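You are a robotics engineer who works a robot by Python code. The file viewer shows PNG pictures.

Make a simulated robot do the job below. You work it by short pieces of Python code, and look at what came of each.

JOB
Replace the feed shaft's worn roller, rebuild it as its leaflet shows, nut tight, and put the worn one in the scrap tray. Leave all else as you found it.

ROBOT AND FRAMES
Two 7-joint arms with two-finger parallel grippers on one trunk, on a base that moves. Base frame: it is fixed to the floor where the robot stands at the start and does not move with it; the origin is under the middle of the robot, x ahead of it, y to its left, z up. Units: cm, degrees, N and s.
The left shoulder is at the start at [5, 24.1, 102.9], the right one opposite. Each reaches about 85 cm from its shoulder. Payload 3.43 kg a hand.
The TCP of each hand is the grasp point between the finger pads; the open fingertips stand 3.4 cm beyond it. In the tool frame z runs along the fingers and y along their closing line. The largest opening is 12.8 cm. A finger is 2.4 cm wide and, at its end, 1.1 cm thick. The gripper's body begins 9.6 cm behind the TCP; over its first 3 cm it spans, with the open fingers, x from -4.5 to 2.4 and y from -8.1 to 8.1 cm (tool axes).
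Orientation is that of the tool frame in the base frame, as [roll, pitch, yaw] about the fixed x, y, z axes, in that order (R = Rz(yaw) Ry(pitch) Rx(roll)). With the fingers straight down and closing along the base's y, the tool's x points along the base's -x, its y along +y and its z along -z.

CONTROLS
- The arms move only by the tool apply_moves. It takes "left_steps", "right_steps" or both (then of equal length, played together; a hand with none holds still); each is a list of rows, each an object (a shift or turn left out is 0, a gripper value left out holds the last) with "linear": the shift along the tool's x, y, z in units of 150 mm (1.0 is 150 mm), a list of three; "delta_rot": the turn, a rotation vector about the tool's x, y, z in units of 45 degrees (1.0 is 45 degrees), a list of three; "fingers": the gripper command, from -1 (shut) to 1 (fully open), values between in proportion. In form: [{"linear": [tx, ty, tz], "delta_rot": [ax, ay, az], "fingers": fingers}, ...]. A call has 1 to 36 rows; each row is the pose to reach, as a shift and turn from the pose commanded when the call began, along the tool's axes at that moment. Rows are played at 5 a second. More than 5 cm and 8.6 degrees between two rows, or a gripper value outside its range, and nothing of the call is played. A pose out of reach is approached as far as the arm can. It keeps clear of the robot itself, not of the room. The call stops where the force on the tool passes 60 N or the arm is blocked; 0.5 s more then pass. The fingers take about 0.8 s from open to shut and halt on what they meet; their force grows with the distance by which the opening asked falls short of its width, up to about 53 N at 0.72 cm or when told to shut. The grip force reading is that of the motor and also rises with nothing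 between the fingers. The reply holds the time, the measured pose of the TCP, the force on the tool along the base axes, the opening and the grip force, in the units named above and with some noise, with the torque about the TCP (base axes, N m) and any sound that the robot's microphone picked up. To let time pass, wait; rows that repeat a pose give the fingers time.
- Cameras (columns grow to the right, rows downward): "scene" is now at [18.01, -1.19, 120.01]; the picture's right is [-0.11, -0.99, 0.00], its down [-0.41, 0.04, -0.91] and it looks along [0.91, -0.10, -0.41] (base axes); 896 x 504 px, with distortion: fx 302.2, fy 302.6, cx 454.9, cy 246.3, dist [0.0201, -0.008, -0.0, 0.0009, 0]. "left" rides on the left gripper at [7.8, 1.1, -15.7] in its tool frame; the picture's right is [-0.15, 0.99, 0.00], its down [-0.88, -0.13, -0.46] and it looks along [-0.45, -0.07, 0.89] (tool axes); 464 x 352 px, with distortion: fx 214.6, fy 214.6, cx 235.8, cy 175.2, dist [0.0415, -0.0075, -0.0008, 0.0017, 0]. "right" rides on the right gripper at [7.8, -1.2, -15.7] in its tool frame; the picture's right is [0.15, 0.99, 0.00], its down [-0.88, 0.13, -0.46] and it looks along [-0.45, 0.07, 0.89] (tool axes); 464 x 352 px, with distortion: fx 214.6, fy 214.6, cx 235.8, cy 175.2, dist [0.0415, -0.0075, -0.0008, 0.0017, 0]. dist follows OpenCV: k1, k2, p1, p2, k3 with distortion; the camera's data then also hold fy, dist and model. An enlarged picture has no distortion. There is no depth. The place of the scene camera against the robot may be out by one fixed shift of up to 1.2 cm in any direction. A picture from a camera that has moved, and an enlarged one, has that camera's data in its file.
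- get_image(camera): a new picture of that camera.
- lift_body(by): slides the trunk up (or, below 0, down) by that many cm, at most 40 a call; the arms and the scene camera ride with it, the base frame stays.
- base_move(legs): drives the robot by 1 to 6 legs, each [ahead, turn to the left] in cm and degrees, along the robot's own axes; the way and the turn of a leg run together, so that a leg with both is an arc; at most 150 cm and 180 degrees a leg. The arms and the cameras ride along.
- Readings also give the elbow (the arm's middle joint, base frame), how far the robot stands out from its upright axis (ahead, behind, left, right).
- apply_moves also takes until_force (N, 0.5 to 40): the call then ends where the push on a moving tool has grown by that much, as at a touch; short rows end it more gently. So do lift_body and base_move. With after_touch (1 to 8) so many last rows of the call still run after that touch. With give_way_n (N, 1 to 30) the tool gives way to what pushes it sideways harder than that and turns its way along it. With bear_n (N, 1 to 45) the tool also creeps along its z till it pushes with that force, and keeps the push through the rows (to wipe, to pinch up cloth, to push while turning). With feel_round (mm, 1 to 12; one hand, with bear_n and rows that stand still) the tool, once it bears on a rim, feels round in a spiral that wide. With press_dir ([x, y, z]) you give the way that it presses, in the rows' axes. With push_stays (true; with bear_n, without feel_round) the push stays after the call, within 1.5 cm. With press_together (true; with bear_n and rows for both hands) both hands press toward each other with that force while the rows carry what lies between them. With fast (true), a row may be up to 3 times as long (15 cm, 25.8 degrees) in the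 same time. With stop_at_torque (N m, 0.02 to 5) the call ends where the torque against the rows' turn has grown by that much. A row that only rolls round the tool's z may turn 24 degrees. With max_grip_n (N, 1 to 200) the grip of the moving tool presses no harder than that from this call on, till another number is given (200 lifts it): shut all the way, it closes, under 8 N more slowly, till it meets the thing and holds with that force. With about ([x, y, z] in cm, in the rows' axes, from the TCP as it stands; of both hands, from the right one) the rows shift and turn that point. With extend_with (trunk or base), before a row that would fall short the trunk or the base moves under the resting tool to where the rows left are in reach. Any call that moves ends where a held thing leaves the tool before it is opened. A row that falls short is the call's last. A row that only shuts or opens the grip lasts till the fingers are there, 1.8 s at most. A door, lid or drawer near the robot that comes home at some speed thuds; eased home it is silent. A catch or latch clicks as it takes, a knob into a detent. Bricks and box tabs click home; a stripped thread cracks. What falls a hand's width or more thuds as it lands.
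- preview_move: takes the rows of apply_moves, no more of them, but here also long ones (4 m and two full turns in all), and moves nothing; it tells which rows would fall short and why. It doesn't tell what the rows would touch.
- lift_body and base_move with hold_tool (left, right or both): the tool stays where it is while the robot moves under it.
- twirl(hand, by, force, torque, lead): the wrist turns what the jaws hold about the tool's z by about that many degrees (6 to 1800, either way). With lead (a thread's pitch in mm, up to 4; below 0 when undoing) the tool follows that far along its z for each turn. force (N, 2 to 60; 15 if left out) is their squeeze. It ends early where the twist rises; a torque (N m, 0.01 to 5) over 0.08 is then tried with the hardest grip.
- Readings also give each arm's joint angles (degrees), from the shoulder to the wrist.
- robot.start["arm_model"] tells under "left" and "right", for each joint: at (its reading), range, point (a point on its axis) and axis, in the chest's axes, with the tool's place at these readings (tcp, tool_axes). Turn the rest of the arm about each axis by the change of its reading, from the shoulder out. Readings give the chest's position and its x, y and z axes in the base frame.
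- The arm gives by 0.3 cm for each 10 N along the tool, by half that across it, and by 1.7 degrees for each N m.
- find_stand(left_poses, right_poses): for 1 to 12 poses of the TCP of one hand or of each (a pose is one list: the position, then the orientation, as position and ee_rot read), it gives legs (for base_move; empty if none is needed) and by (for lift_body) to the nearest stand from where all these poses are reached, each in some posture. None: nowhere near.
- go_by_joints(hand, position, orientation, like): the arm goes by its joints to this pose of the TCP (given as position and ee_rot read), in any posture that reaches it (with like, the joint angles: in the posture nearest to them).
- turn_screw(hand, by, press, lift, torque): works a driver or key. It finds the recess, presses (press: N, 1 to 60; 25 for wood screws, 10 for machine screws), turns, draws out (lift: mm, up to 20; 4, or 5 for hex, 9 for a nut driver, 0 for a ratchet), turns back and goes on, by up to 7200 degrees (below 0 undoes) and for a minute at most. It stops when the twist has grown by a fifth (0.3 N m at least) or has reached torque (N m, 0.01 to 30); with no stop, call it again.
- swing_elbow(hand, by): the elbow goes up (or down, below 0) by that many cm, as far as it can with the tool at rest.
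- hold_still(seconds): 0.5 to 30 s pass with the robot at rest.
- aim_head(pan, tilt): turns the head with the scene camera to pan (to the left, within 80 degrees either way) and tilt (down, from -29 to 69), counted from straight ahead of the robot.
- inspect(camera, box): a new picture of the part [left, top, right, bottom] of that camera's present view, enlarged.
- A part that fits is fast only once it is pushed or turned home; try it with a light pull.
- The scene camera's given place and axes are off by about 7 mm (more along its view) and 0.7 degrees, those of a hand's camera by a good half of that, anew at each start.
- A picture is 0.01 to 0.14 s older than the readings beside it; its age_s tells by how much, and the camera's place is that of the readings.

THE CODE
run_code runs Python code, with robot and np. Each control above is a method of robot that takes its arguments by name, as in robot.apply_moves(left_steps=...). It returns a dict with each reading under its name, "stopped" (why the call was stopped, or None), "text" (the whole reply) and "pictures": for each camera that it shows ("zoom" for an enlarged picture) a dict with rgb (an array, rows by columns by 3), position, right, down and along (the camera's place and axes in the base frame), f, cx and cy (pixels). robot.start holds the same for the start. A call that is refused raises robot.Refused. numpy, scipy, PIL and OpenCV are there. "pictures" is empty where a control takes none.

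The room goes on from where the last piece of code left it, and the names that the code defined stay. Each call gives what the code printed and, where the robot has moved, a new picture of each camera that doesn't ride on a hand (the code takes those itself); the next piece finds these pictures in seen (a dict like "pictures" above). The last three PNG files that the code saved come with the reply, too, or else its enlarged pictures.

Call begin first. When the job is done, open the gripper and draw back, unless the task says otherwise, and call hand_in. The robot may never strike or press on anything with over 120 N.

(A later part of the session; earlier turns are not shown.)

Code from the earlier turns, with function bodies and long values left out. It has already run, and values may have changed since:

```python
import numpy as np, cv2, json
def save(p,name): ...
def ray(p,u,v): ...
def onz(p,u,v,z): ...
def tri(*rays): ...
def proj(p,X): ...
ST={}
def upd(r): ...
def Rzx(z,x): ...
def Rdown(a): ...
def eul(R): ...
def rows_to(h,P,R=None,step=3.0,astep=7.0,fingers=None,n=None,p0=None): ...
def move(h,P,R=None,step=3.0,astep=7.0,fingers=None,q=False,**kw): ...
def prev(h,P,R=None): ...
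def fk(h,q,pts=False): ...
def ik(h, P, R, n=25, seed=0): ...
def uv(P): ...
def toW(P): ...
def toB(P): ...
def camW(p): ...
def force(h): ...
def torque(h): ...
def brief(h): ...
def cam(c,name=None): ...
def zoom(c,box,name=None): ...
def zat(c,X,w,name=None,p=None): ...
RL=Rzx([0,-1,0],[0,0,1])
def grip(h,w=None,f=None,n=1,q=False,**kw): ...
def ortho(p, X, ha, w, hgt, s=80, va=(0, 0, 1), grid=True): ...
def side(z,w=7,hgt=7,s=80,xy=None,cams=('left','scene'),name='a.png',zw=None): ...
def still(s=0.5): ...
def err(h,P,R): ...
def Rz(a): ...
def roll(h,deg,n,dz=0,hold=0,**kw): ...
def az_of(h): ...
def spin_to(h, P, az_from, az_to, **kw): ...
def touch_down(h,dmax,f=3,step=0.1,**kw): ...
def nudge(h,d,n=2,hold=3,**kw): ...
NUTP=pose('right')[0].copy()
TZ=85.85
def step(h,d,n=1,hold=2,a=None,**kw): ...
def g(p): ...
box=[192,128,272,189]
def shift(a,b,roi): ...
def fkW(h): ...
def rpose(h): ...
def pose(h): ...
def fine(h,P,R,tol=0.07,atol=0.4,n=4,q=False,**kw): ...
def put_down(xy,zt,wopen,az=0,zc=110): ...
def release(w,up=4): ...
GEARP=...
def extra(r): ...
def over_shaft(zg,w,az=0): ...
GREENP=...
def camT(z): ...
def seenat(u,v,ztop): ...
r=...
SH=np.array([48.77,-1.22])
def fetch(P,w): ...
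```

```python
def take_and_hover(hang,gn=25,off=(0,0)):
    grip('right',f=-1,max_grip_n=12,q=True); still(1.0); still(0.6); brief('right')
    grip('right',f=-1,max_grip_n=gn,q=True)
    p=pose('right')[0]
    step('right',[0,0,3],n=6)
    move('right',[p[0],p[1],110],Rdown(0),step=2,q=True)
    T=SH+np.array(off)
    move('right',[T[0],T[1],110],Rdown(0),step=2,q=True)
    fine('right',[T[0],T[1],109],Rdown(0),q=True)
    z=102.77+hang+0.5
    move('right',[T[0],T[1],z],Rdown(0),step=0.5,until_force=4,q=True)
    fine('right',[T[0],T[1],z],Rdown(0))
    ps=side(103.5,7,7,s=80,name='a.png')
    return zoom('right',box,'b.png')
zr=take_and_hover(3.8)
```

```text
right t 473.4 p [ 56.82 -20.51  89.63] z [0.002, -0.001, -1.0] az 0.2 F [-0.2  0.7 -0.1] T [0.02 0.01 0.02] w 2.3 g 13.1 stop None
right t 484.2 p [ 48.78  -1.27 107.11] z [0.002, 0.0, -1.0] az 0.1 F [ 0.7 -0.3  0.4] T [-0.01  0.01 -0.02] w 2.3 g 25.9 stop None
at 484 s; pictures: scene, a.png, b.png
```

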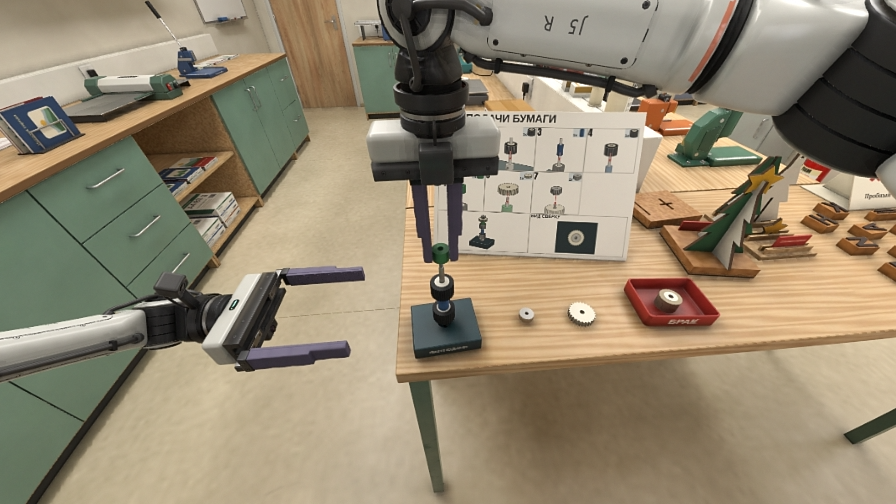

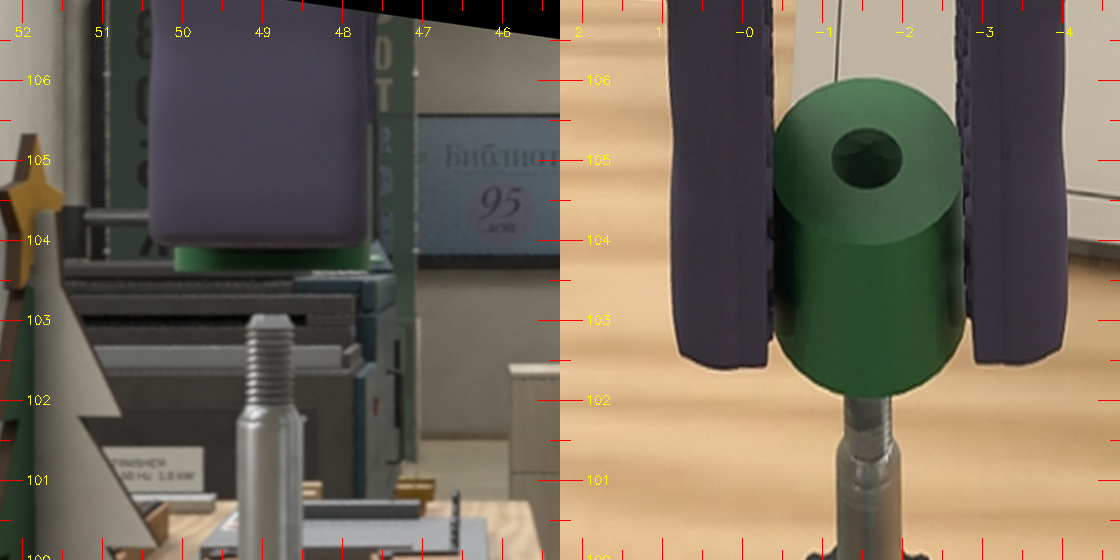

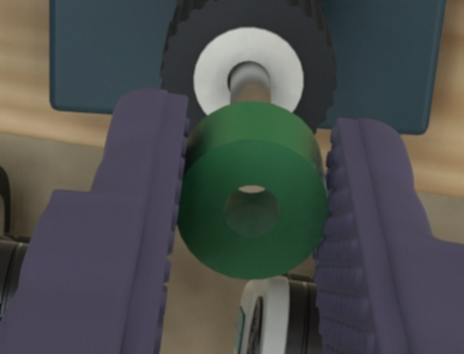

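```python
def slide_on(zseat,w):
    r=touch_down('right',min(3.0,pose('right')[0][2]-zseat+0.6),f=5,step=0.1)
    if not r['stopped']:
        r=touch_down('right',pose('right')[0][2]-zseat+0.6,f=5,step=0.1)
    z=pose('right')[0][2]
    ok=bool(r['stopped']) and abs(z-zseat)<0.22
    if ok:
        grip('right',w=w); step('right',[0,0,109-z],n=8); brief('right')
    return ok
ok=slide_on(102.3,4.2); print(ok)
ps=side(100,8,9,s=60,name='b.png')
if ok: zr=fetch(GEARP,6.2)
```

```text
right t 490.6 p [ 48.74  -1.18 104.11] z [0.003, -0.001, -1.0] az 0.2 F [ 0.6 -0.9 -0.3] T [ 0.01 -0.01 -0.01] w 2.3 g 24.8 stop None
right t 495.3 p [ 48.7   -1.25 102.4 ] z [0.0, -0.002, -1.0] az 0.2 F [ 1.  -0.1  0.6] T [ 0.01 -0.02  0.  ] w 2.3 g 25.7 stop stopped in row 21 (right hand): the force on the tool changed by as much as was asked; the commanded pose now lies on the row's line, as far along as the tool got
right t 496.1 p [ 48.7   -1.25 102.4 ] z [0.0, -0.002, -1.0] az 0.2 F [0.2 0.4 0.4] T [ 0.    0.02 -0.05] w 4.17 g 0.0 stop None
right t 498.2 p [ 48.67  -1.19 108.99] z [0.002, 0.0, -1.0] az 0.3 F [ 0.6 -0.  -0.1] T [-0.01 -0.02  0.02] w 4.17 g 0.0 stop None
True
right t 507.0 p [ 49.98 -25.99  89.63] z [-0.004, 0.005, -1.0] az 0.1 F [0.3 0.  0.4] T [ 0.01 -0.02  0.01] w 6.16 g 0.0 stop None
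at 507 s; pictures: scene, b.png, a.png
```

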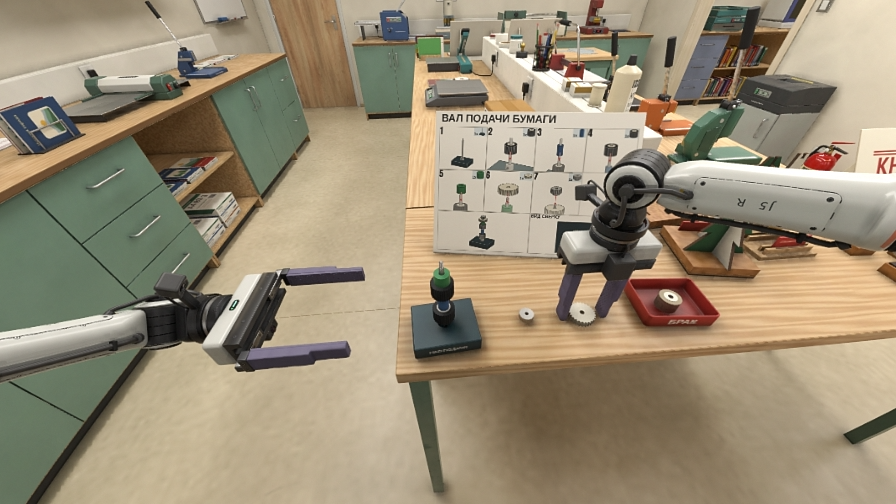

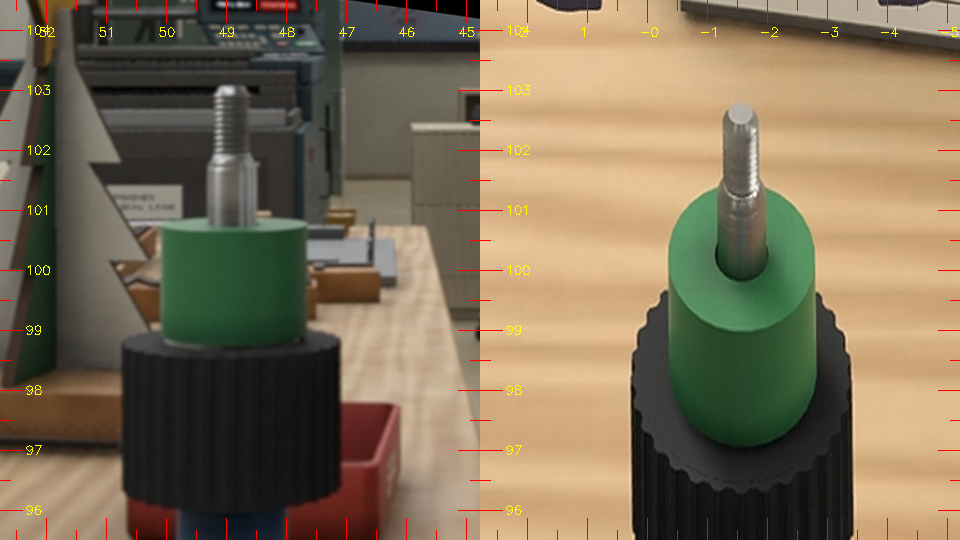

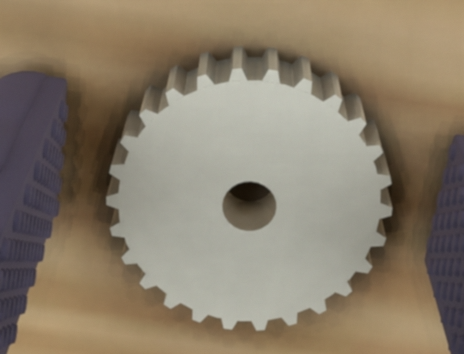

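```python
t,X=seenat(249,206,87.05); print(t,X)
fine('right',[X[0],X[1],89.52],Rdown(0),tol=0.06)
hang=pose('right')[0][2]-TZ; print(hang)
zr=take_and_hover(hang)
```

```text
[-0.16 -0.02  2.58] [ 49.81 -25.96  87.05]
right t 509.8 p [ 49.77 -26.07  89.47] z [-0.002, 0.005, -1.0] az 0.0 F [ 0.  -0.3 -0.2] T [-0.05  0.01  0.  ] w 6.16 g 0.0 stop None
3.6152701683490136
right t 513.4 p [ 49.77 -26.07  89.47] z [-0.002, 0.005, -1.0] az 0.0 F [-0.1 -0.6  0.3] T [0.02 0.01 0.01] w 4.18 g 15.1 stop None
right t 523.2 p [ 48.79  -1.28 106.87] z [-0.001, 0.003, -1.0] az 0.0 F [-0.4  0.4  0.5] T [-0.01 -0.03  0.  ] w 4.18 g 25.8 stop None
at 523 s; pictures: scene, a.png, b.png
```

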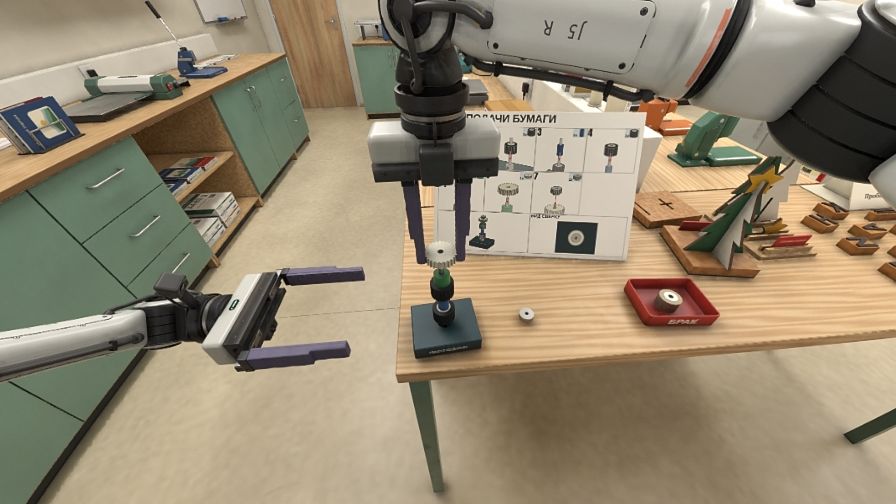

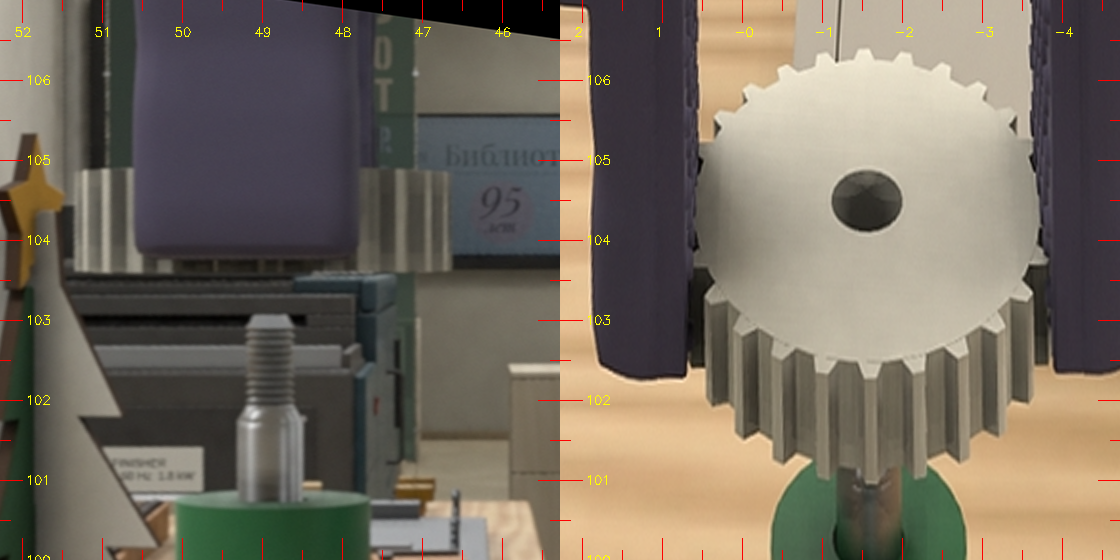

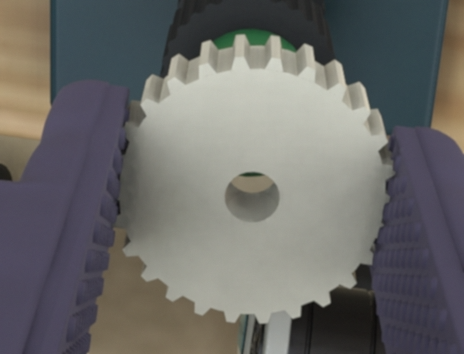

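```python
step('right',[-0.08,0.02,-0.2],until_force=4); brief('right')
ok=slide_on(100.5+hang,6.0); print(ok)
ps=side(101,8,8,s=65,name='b.png')
if ok: zr=fetch(NUTP-[0,0,0.1],4.2)
```

```text
right t 524.0 p [ 48.61  -1.26 106.59] z [-0.002, 0.003, -1.0] az 0.1 F [ 0.3  0.5 -0.1] T [0.02 0.   0.  ] w 4.18 g 25.9 stop None
right t 530.6 p [ 48.74  -1.31 104.08] z [0.0, 0.002, -1.0] az 0.0 F [0.1 0.2 0.4] T [ 0.04  0.02 -0.01] w 4.18 g 26.0 stop stopped in row 30 (right hand): the force on the tool changed by as much as was asked; the commanded pose now lies on the row's line, as far along as the tool got
right t 531.2 p [ 48.74  -1.31 104.09] z [0.0, 0.002, -1.0] az 0.0 F [-0.7  0.3  0. ] T [0.05 0.02 0.04] w 5.97 g 0.1 stop None
right t 533.3 p [ 48.72  -1.28 108.94] z [-0.001, 0.003, -1.0] az 0.1 F [-0.   0.7 -0.1] T [0. 0. 0.] w 5.97 g 0.0 stop None
True
right t 542.0 p [ 50.15 -16.02  89.67] z [-0.0, 0.002, -1.0] az 0.2 F [-0.2 -0.4  0.4] T [ 0.01 -0.01  0.01] w 4.19 g 0.0 stop None
at 542 s; pictures: scene, b.png, a.png
```

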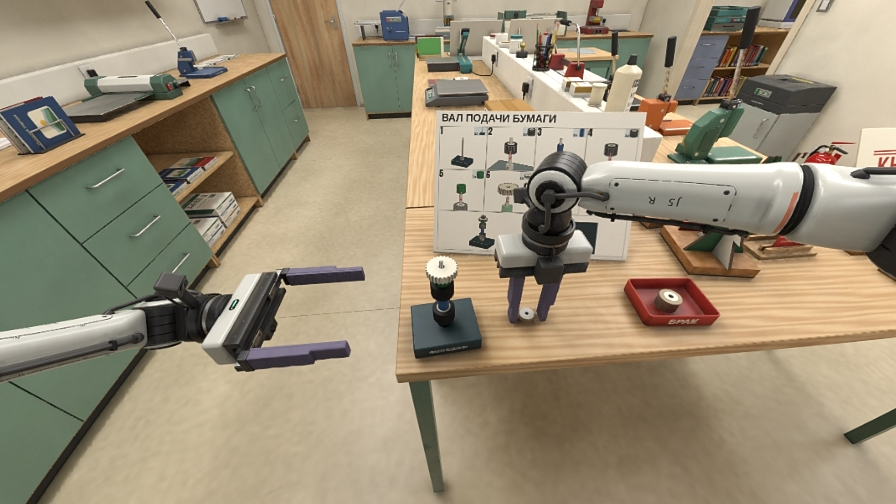

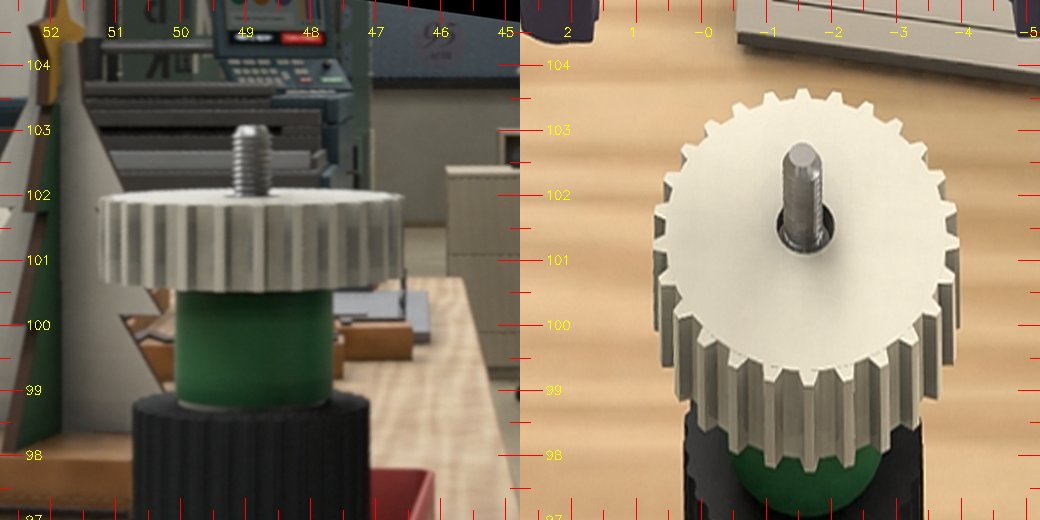

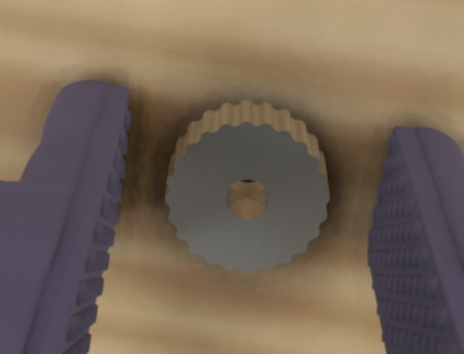

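```python
t,X=seenat(247.5,199,87.45); print(t,X)
fine('right',[X[0],X[1],89.67],Rdown(0),tol=0.05)
hang=pose('right')[0][2]-TZ; print(hang)
SH=np.array([48.75,-1.23])
zr=take_and_hover(hang+0.2,gn=20)
```

```text
[ 0.11 -0.08  2.22] [ 50.27 -15.93  87.45]
right t 542.7 p [ 50.27 -15.9   89.73] z [-0.001, 0.003, -1.0] az 0.2 F [ 0.2  0.  -0.7] T [ 0.03  0.02 -0.04] w 4.19 g 0.1 stop None
3.8792021542552106
right t 546.3 p [ 50.3  -15.92  89.73] z [0.0, 0.002, -1.0] az 0.2 F [-0.4  0.1 -0.9] T [ 0.02  0.   -0.02] w 2.4 g 14.4 stop None
right t 556.3 p [ 48.79  -1.25 107.33] z [-0.001, -0.003, -1.0] az -0.1 F [-0.1  0.2  0. ] T [-0.02  0.   -0.01] w 2.4 g 16.4 stop None
at 556 s; pictures: scene, a.png, b.png
```

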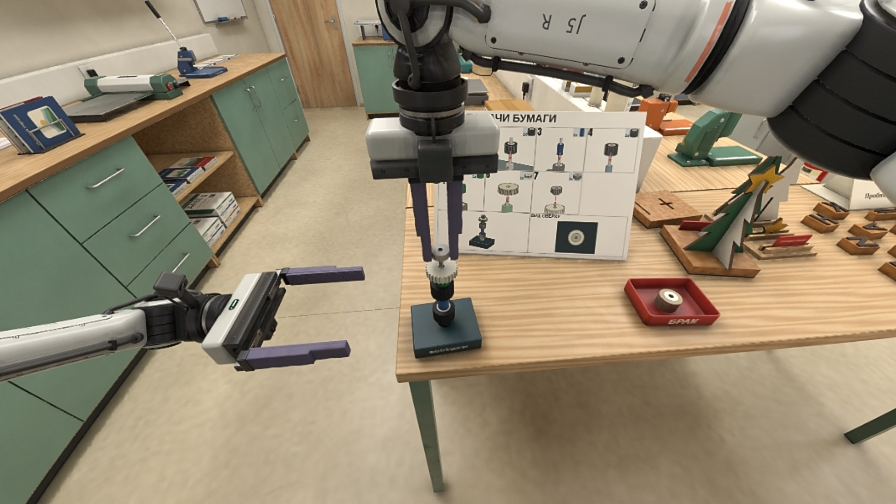

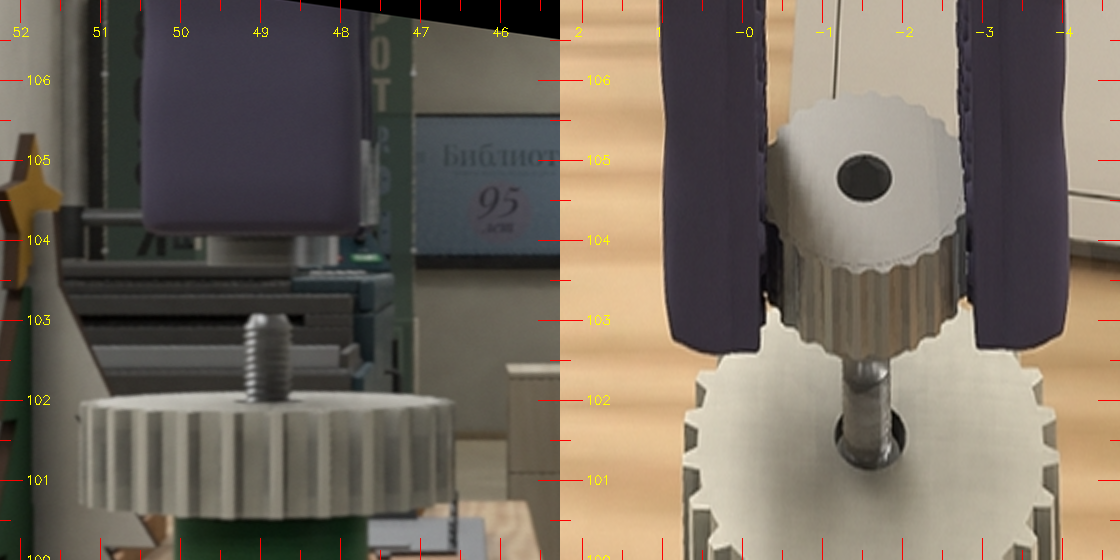

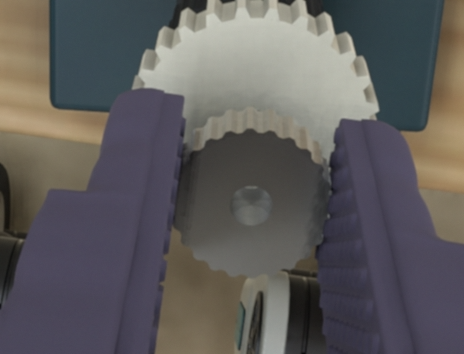

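```python
step('right',[0.05,0,-0.3],until_force=4); brief('right')
ps=side(103.5,5,5,s=110,name='a.png')
r=touch_down('right',1.4,f=3,step=0.07)
still(1); brief('right')
ps=side(103.5,5,5,s=110,name='b.png')
zr=zoom('right',box,'c.png')
```

```text
right t 557.1 p [ 48.76  -1.17 106.96] z [-0.001, -0.003, -1.0] az 0.0 F [-0.2  0.1 -0.1] T [-0.02 -0.    0.02] w 2.4 g 16.2 stop None
right t 559.6 p [ 48.81  -1.3  106.53] z [-0.001, -0.003, -1.0] az -0.0 F [ 1.4 -0.  -0.6] T [ 0.02 -0.03 -0.01] w 2.4 g 16.1 stop stopped in row 10 (right hand): the force on the tool changed by as much as was asked; the commanded pose now lies on the row's line, as far along as the tool got
right t 560.6 p [ 48.81  -1.33 106.58] z [-0.0, 0.001, -1.0] az -0.0 F [ 0.   2.6 -0.4] T [ 0.05 -0.01 -0.02] w 2.4 g 16.3 stop None
at 561 s; pictures: scene, a.png, b.png, c.png
```

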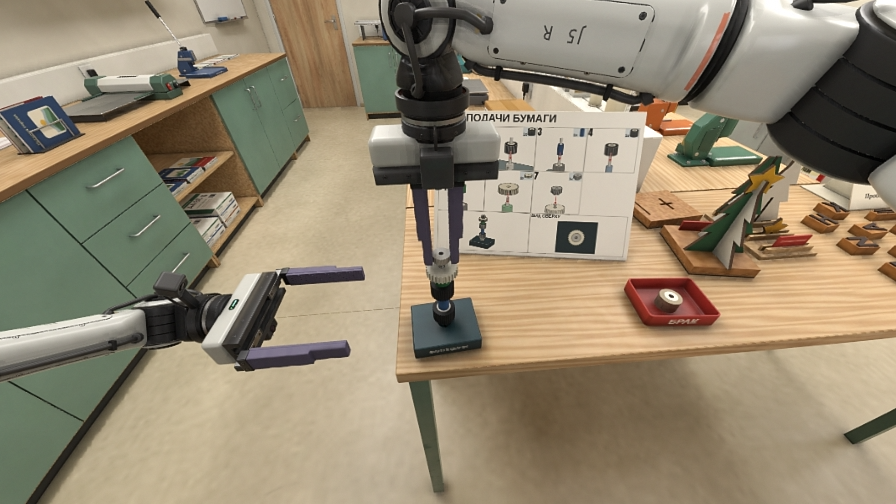

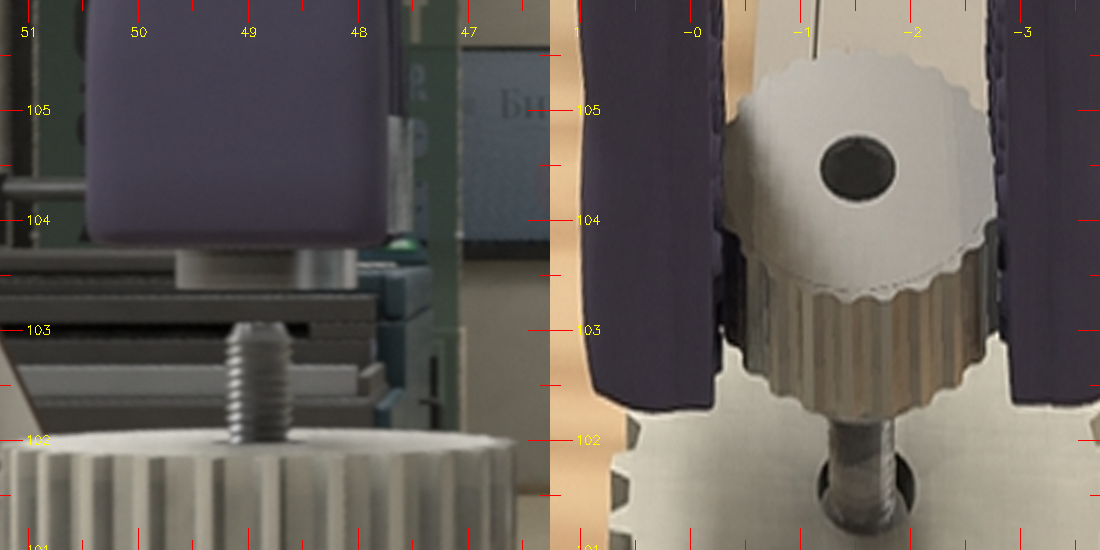

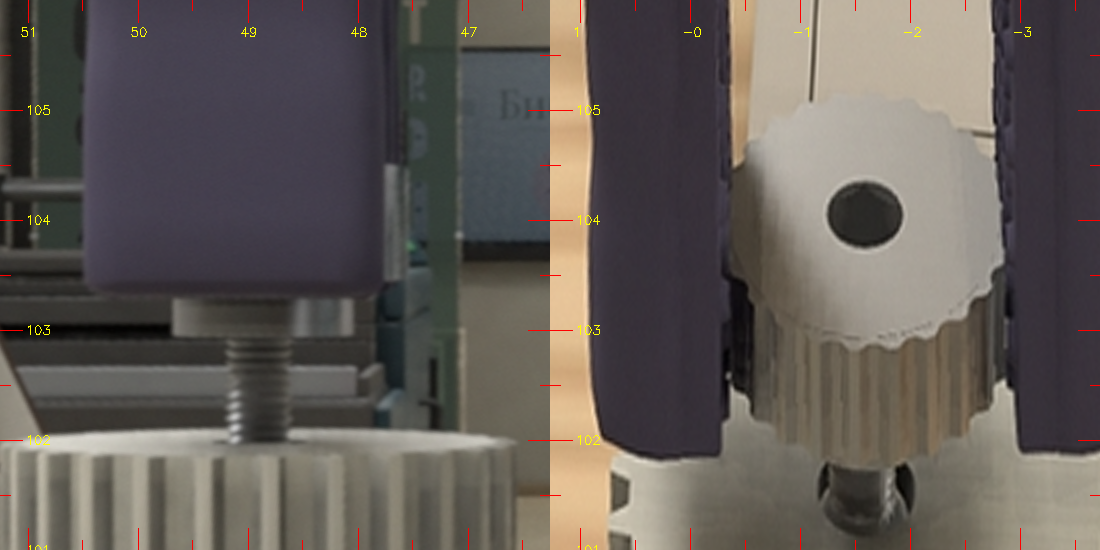

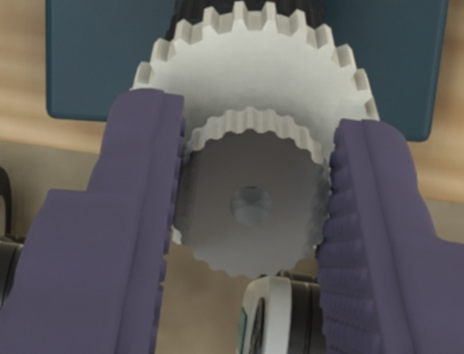

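```python
step('right',[0.04,0.09,0.0],hold=4); brief('right')
r=touch_down('right',0.8,f=4,step=0.05)
still(1); brief('right')
ps=side(103.5,5,5,s=110,name='b.png')
```

```text
right t 561.7 p [ 48.81  -1.3  106.53] z [-0.001, -0.003, -1.0] az -0.0 F [-0.4  0.7 -0.1] T [ 0.03 -0.02  0.01] w 2.4 g 16.1 stop None
right t 565.3 p [ 48.8   -1.19 106.09] z [-0.001, -0.003, -1.0] az 0.1 F [-0.2 -0.6  0.8] T [-0.04 -0.01 -0.02] w 2.4 g 15.4 stop stopped in row 15 (right hand): the force on the tool changed by as much as was asked; the commanded pose now lies on the row's line, as far along as the tool got
right t 566.3 p [ 48.8   -1.19 106.09] z [-0.001, -0.003, -1.0] az 0.1 F [-0.6 -0.5 -0.3] T [-0.04  0.04 -0.01] w 2.4 g 15.9 stop None
at 566 s; pictures: scene, b.png
```

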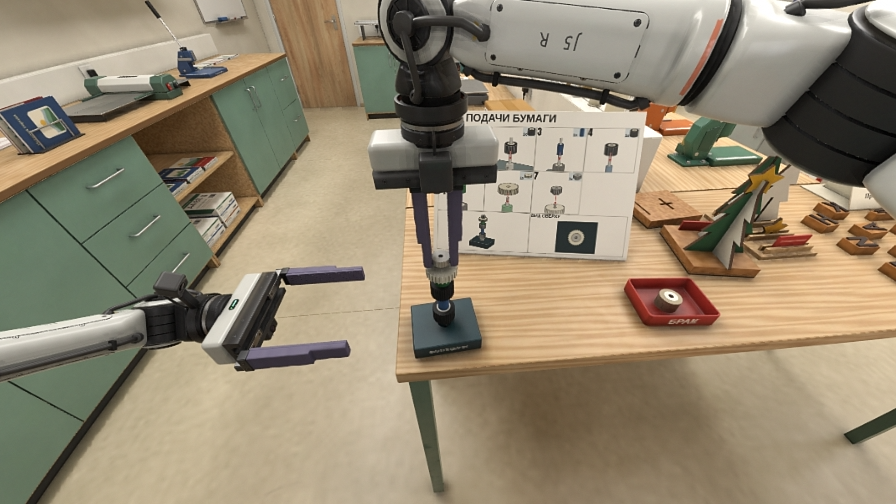

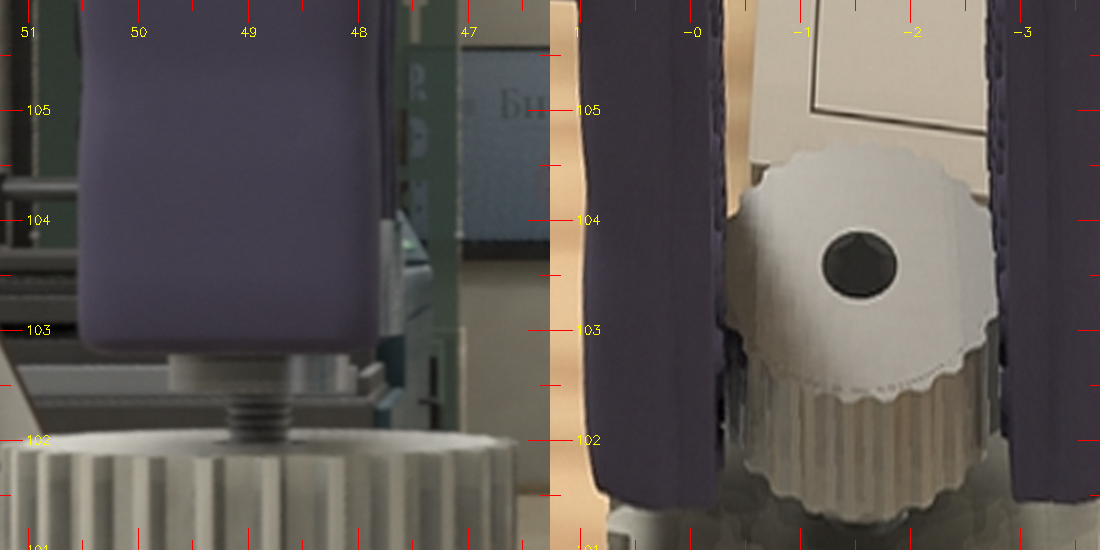

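```python
r=roll('right',110,14,hold=1,bear_n=3,stop_at_torque=0.12)
still(0.6); brief('right')
ps=side(103.5,5,5,s=110,name='b.png')
```

```text
right t 569.5 p [ 48.76  -1.28 106.08] z [-0.009, -0.006, -1.0] az -110.1 F [-2.1 -1.4  2.9] T [-0.08  0.03  0.03] w 2.4 g 15.8 stop None
right t 570.1 p [ 48.77  -1.34 105.94] z [-0.01, -0.007, -1.0] az -110.2 F [-2.4 -1.9  3.2] T [-0.04  0.07 -0.01] w 2.4 g 15.9 stop None
at 570 s; pictures: scene, b.png
```

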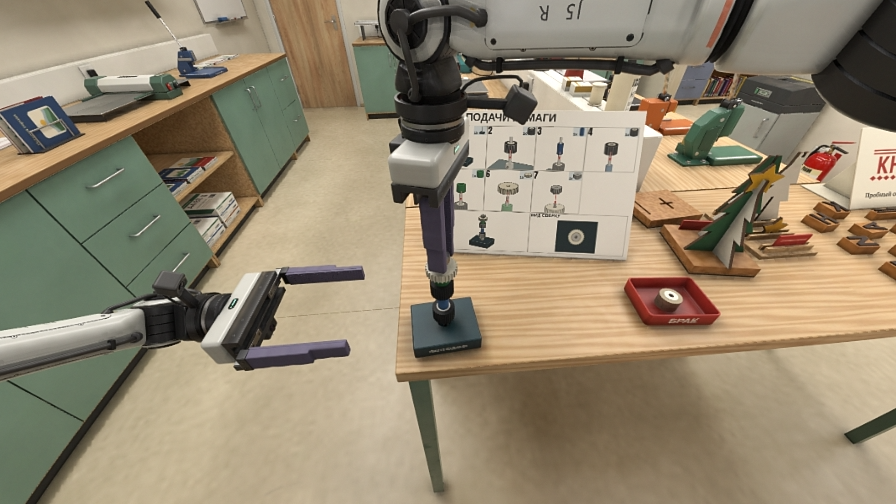

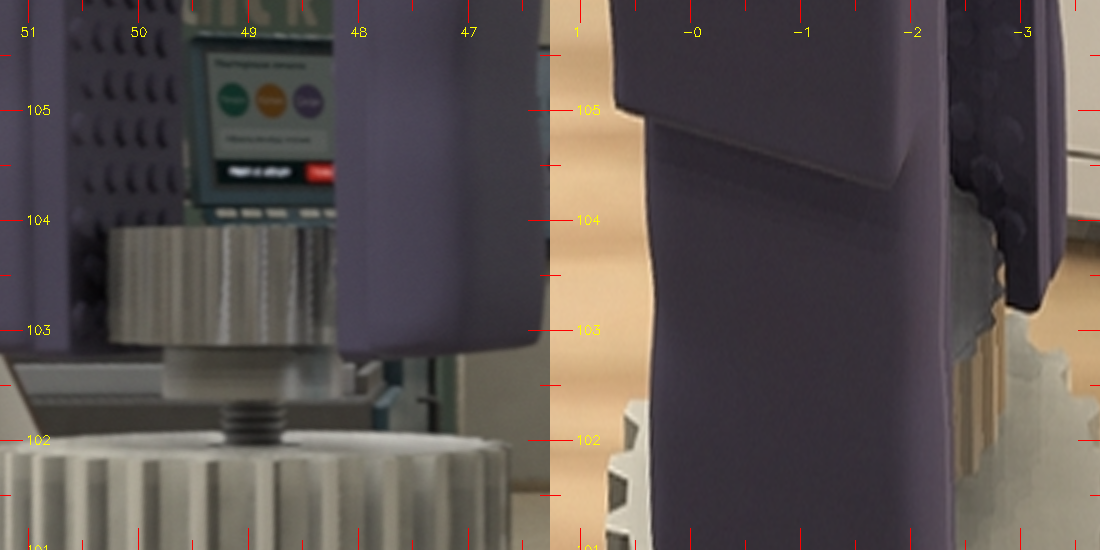

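```python
grip('right',w=3.8)
SH=np.array([48.75,-1.22])
spin_to('right',[SH[0],SH[1],106.0],-110,90)
fine('right',[SH[0],SH[1],105.85],Rdown(90))
ps=side(103.5,5,5,s=110,name='a.png')
r=upd(robot.twirl(hand='right',by=720,force=15,lead=1.0)); brief('right'); extra(r)
print(ST['right_joint angles'])
ps=side(103.5,5,5,s=110,name='b.png')
```

```text
right t 571.2 p [ 48.71  -1.29 105.96] z [-0.009, -0.005, -1.0] az -110.3 F [-0.3 -0.3 -0.6] T [-0.02  0.    0.  ] w 3.81 g 0.0 stop None
right t 577.8 p [ 48.77  -1.21 105.85] z [-0.001, -0.003, -1.0] az 89.8 F [ 0.1 -0.1  0.8] T [-0.02 -0.   -0.01] w 3.81 g 0.1 stop None
right t 618.2 p [ 48.73  -1.19 105.71] z [0.006, -0.002, -1.0] az -90.7 F [-0.8  0.3  0.1] T [0.   0.02 0.01] w 3.84 g 0.0 stop None
  >> fingers rolled: 720.0
  >> strokes: 5
[105.9, 10.3, -91.4, 76.0, -75.6, 95.1, 156.7]
at 618 s; pictures: scene, a.png, b.png
```

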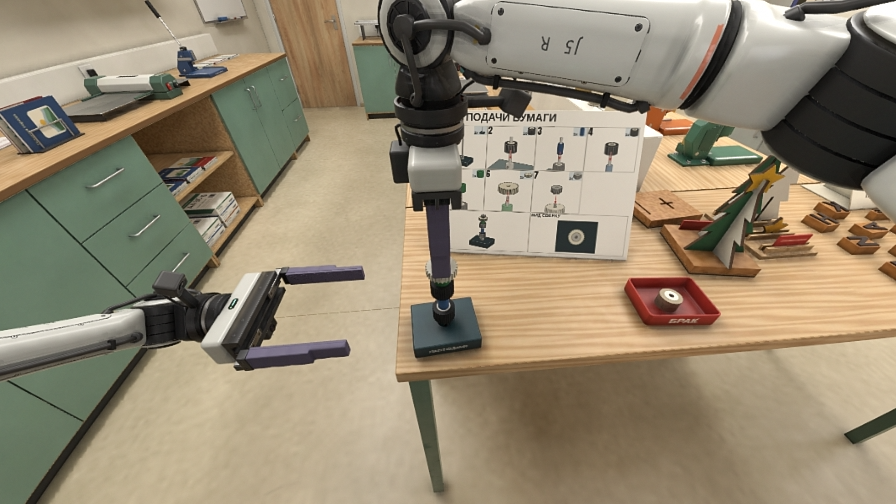

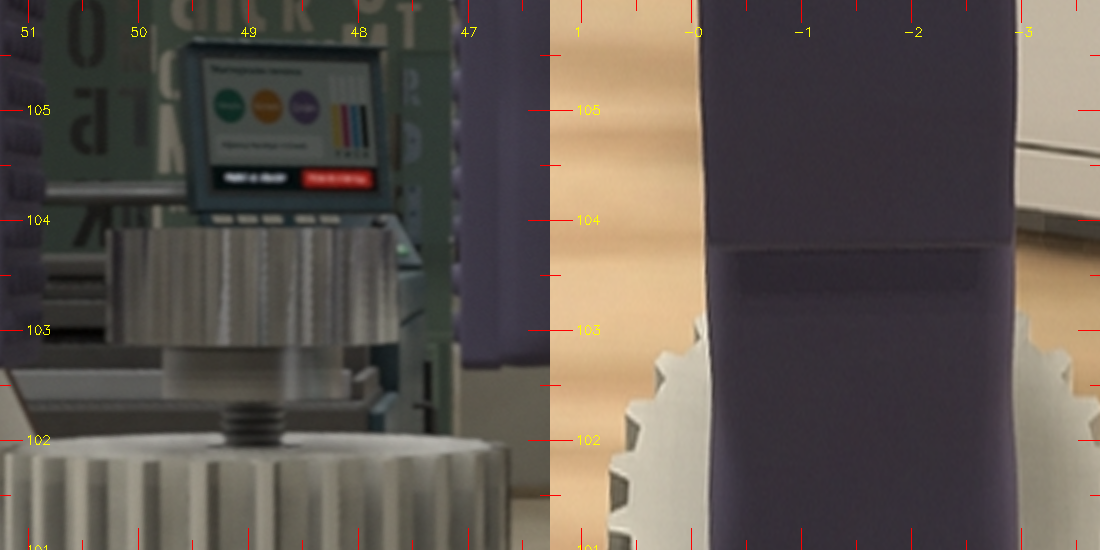

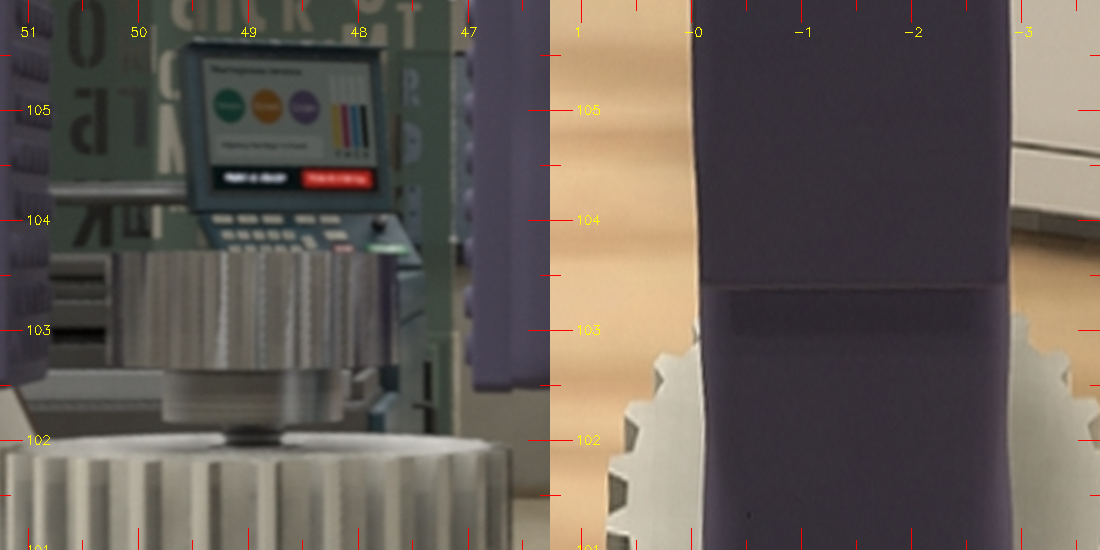

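```python
SH=np.array([48.79,-1.22])
spin_to('right',[SH[0],SH[1],105.75],-90,90)
fine('right',[SH[0],SH[1],105.65],Rdown(90))
r=upd(robot.twirl(hand='right',by=720,force=15,lead=1.0)); brief('right'); extra(r)
print(ST['right_joint angles'])
ps=side(103,5,5,s=110,name='b.png')
BL2=zoom('scene',[380,270,520,370],'c.png')
```

```text
right t 623.9 p [ 48.81  -1.25 105.74] z [0.002, -0.003, -1.0] az 90.1 F [ 0.3  0.7 -0.3] T [0.05 0.02 0.02] w 3.84 g 0.0 stop None
right t 685.9 p [ 48.77  -1.28 105.51] z [-0.006, 0.004, -1.0] az -34.7 F [ 0.1  0.1 -0.2] T [ 0.02 -0.    0.01] w 3.85 g 0.1 stop it turns too hard, or the strokes slip, at about 0.58 N m
  >> fingers rolled: 665.0
  >> strokes: 8
[101.1, 10.3, -84.8, 75.6, -80.8, 99.5, 101.2]
at 686 s; pictures: scene, b.png, c.png
```

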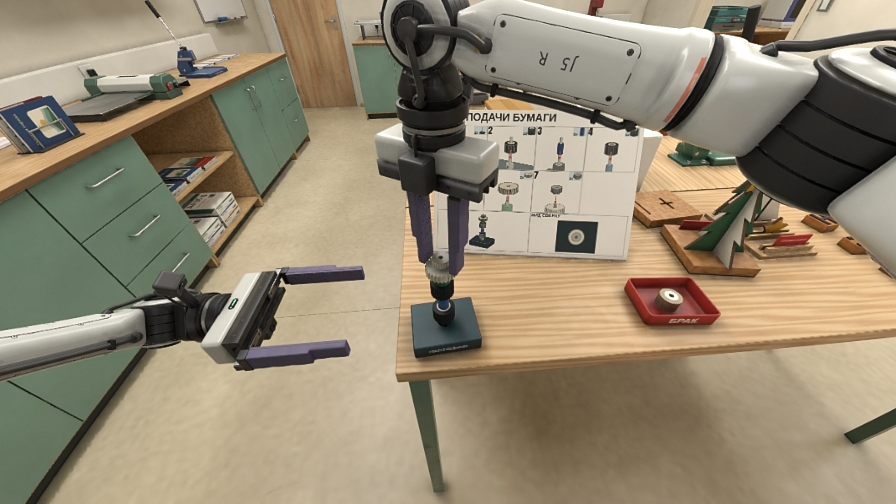

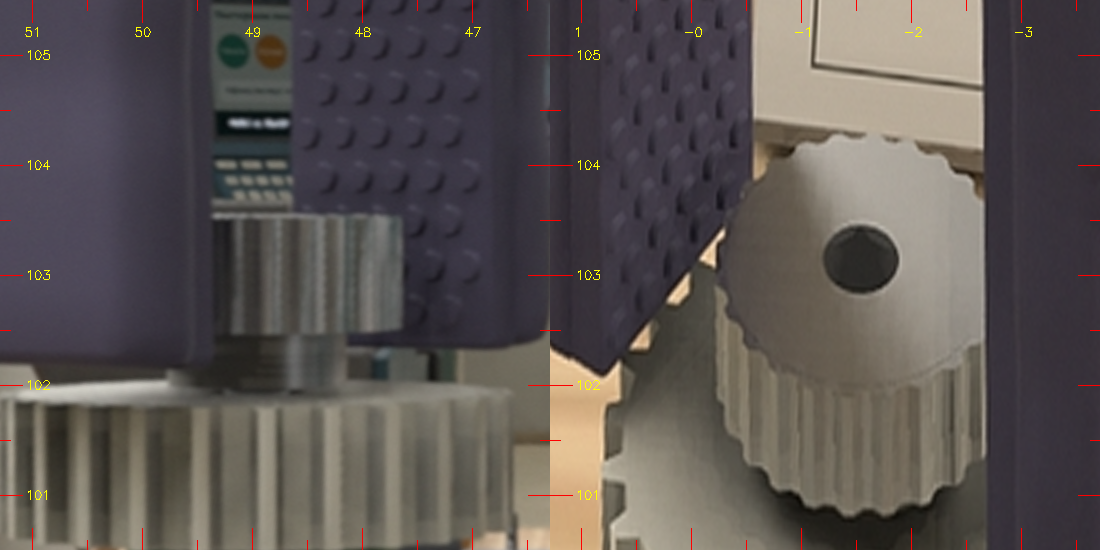

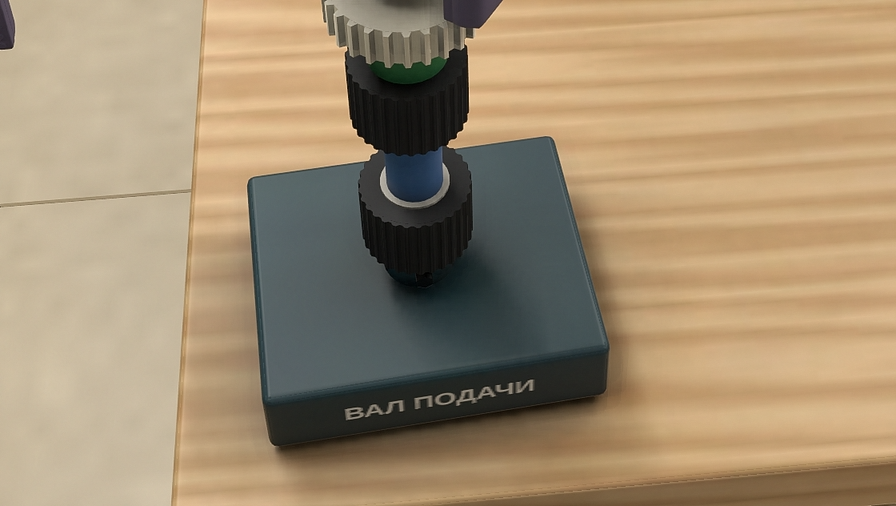

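```python
print(r['text'][-500:])
fine('right',[SH[0],SH[1],105.5],Rdown(0))
grip('right',f=-1,max_grip_n=15,q=True); still(1.0)
grip('right',f=-1,max_grip_n=40,n=2,q=True); still(1.0); brief('right')
n0=side(103,5,5,s=110,name='a.png')
for i in range(5):
    r=roll('right',0.8,1,hold=4)
    if r['stopped'] or torque('right')[2]>0.36: break
still(1.0); brief('right')
n1=side(103,5,5,s=110,name='b.png')
grip('right',w=4.4)
```

```text
85
right_grasp_force: 0.1
right_joint angles: [101.1, 10.3, -84.8, 75.6, -80.8, 99.5, 101.2]
right_elbow: [96.11, -17.23, 123.83]
trunk travel left (down, up): [-34.8, 5.3]
robot x, y, heading: [77.39, -58.03, 103.9]
stands out: [58.1, 28.0, 54.4, 33.9]
chest position: [77.58, -58.11, 117.7]
chest axes: [[-0.2393, 0.9709, 0.0], [-0.9709, -0.2393, 0.0], [0.0, 0.0, 1.0]]
head pan, tilt: [-5.0, 40.1]
fingers rolled: 665.0
strokes: 8
stopped: it turns too hard, or the strokes slip, at about 0.58 N m
right t 690.3 p [ 48.69  -1.13 105.47] z [-0.001, 0.001, -1.0] az -0.1 F [ 0.1 -0.3  0.3] T [ 0.02  0.   -0.03] w 3.85 g 0.1 stop None
right t 694.4 p [ 48.72  -1.18 105.56] z [-0.002, -0.001, -1.0] az -0.1 F [-0.2 -1.8  0.2] T [ 0.03 -0.02  0.05] w 2.37 g 34.9 stop None
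right t 695.5 p [ 48.73  -1.17 105.64] z [-0.001, -0.002, -1.0] az -0.3 F [ 0.7 -2.3  0.2] T [0.01 0.03 0.14] w 2.37 g 35.0 stop None
right t 696.6 p [ 48.68  -1.18 105.62] z [0.004, 0.001, -1.0] az -1.1 F [ 1.3 -2.2 -1.5] T [-0.03 -0.03  0.15] w 2.37 g 34.9 stop None
right t 697.7 p [ 48.64  -1.22 105.61] z [0.004, 0.0, -1.0] az -1.8 F [ 1.4 -0.1 -0.1] T [-0.05 -0.03  0.19] w 2.37 g 35.1 stop None
right t 698.8 p [ 48.66  -1.2  105.63] z [0.007, -0.002, -1.0] az -2.4 F [ 2.1 -2.5 -0.1] T [-0.   -0.01  0.22] w 2.37 g 34.6 stop None
right t 699.9 p [ 48.69  -1.22 105.53] z [-0.003, -0.005, -1.0] az -3.4 F [ 0.5 -3.6  0.8] T [-0.01  0.    0.28] w 2.38 g 35.7 stop None
right t 700.9 p [ 48.69  -1.22 105.53] z [-0.003, -0.005, -1.0] az -3.4 F [-0.1 -2.1 -0.1] T [-0.02  0.    0.33] w 2.38 g 34.6 stop None
right t 701.7 p [ 48.64  -1.09 105.61] z [0.006, 0.005, -1.0] az -3.9 F [-0.2 -0.6 -0.3] T [ 0.01 -0.01 -0.04] w 4.38 g 0.1 stop None
at 702 s; pictures: scene, a.png, b.png
```

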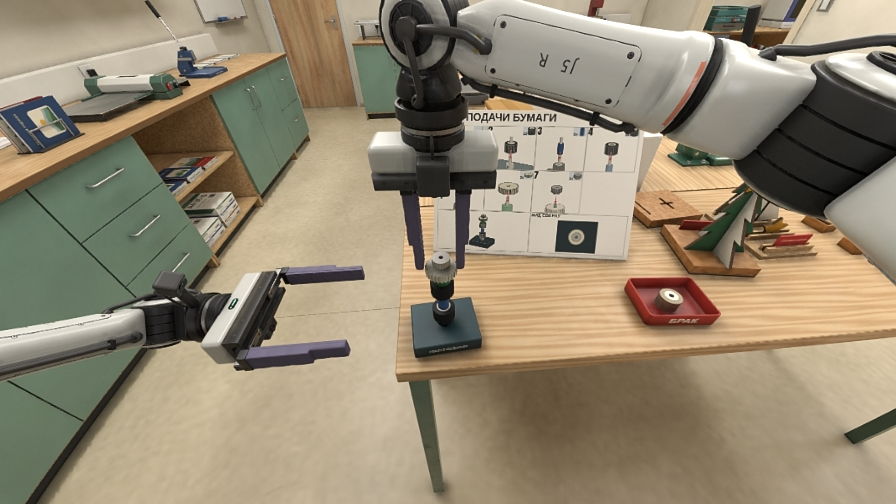

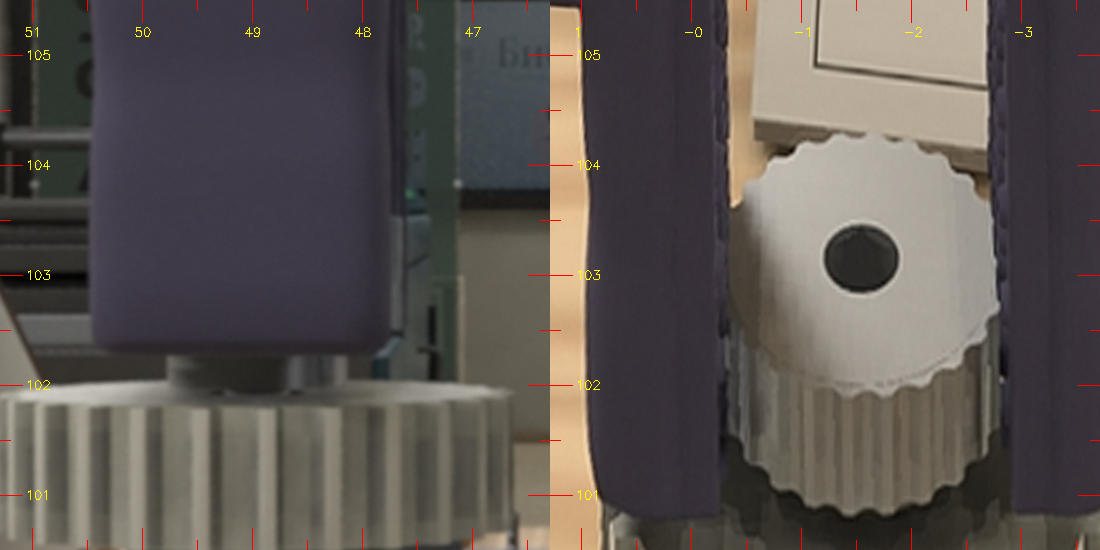

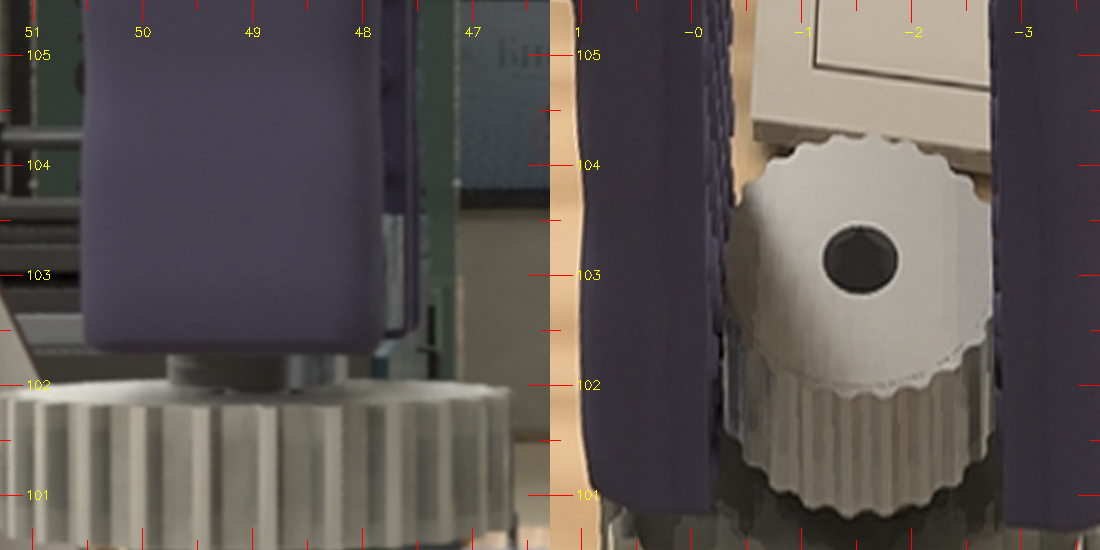

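```python
step('right',[0,0,7],n=7)
move('right',[38,-22,116],Rdown(-20),fingers=1)
ps=side(96,10,18,s=42,name='a.png',cams=('left',))
move('left',[42,28,102],RL)
still(2)
zoom('scene',[385,235,735,375],'b.png')
zoom('scene',[370,250,520,365],'c.png');
```

```text
right t 705.7 p [ 38.12 -22.13 116.12] z [-0.003, 0.004, -1.0] az -20.1 F [-0.1 -0.1  0.2] T [0.02 0.04 0.  ] w 12.8 g 0.0 stop None
left t 707.4 p [ 42.02  27.85 102.04] z [0.003, -1.0, -0.004] az -39.1 F [ 0.   0.2 -0.4] T [-0.04 -0.    0.02] w 12.78 g 0.0 stop None
at 709 s; pictures: scene, a.png, b.png, c.png
```

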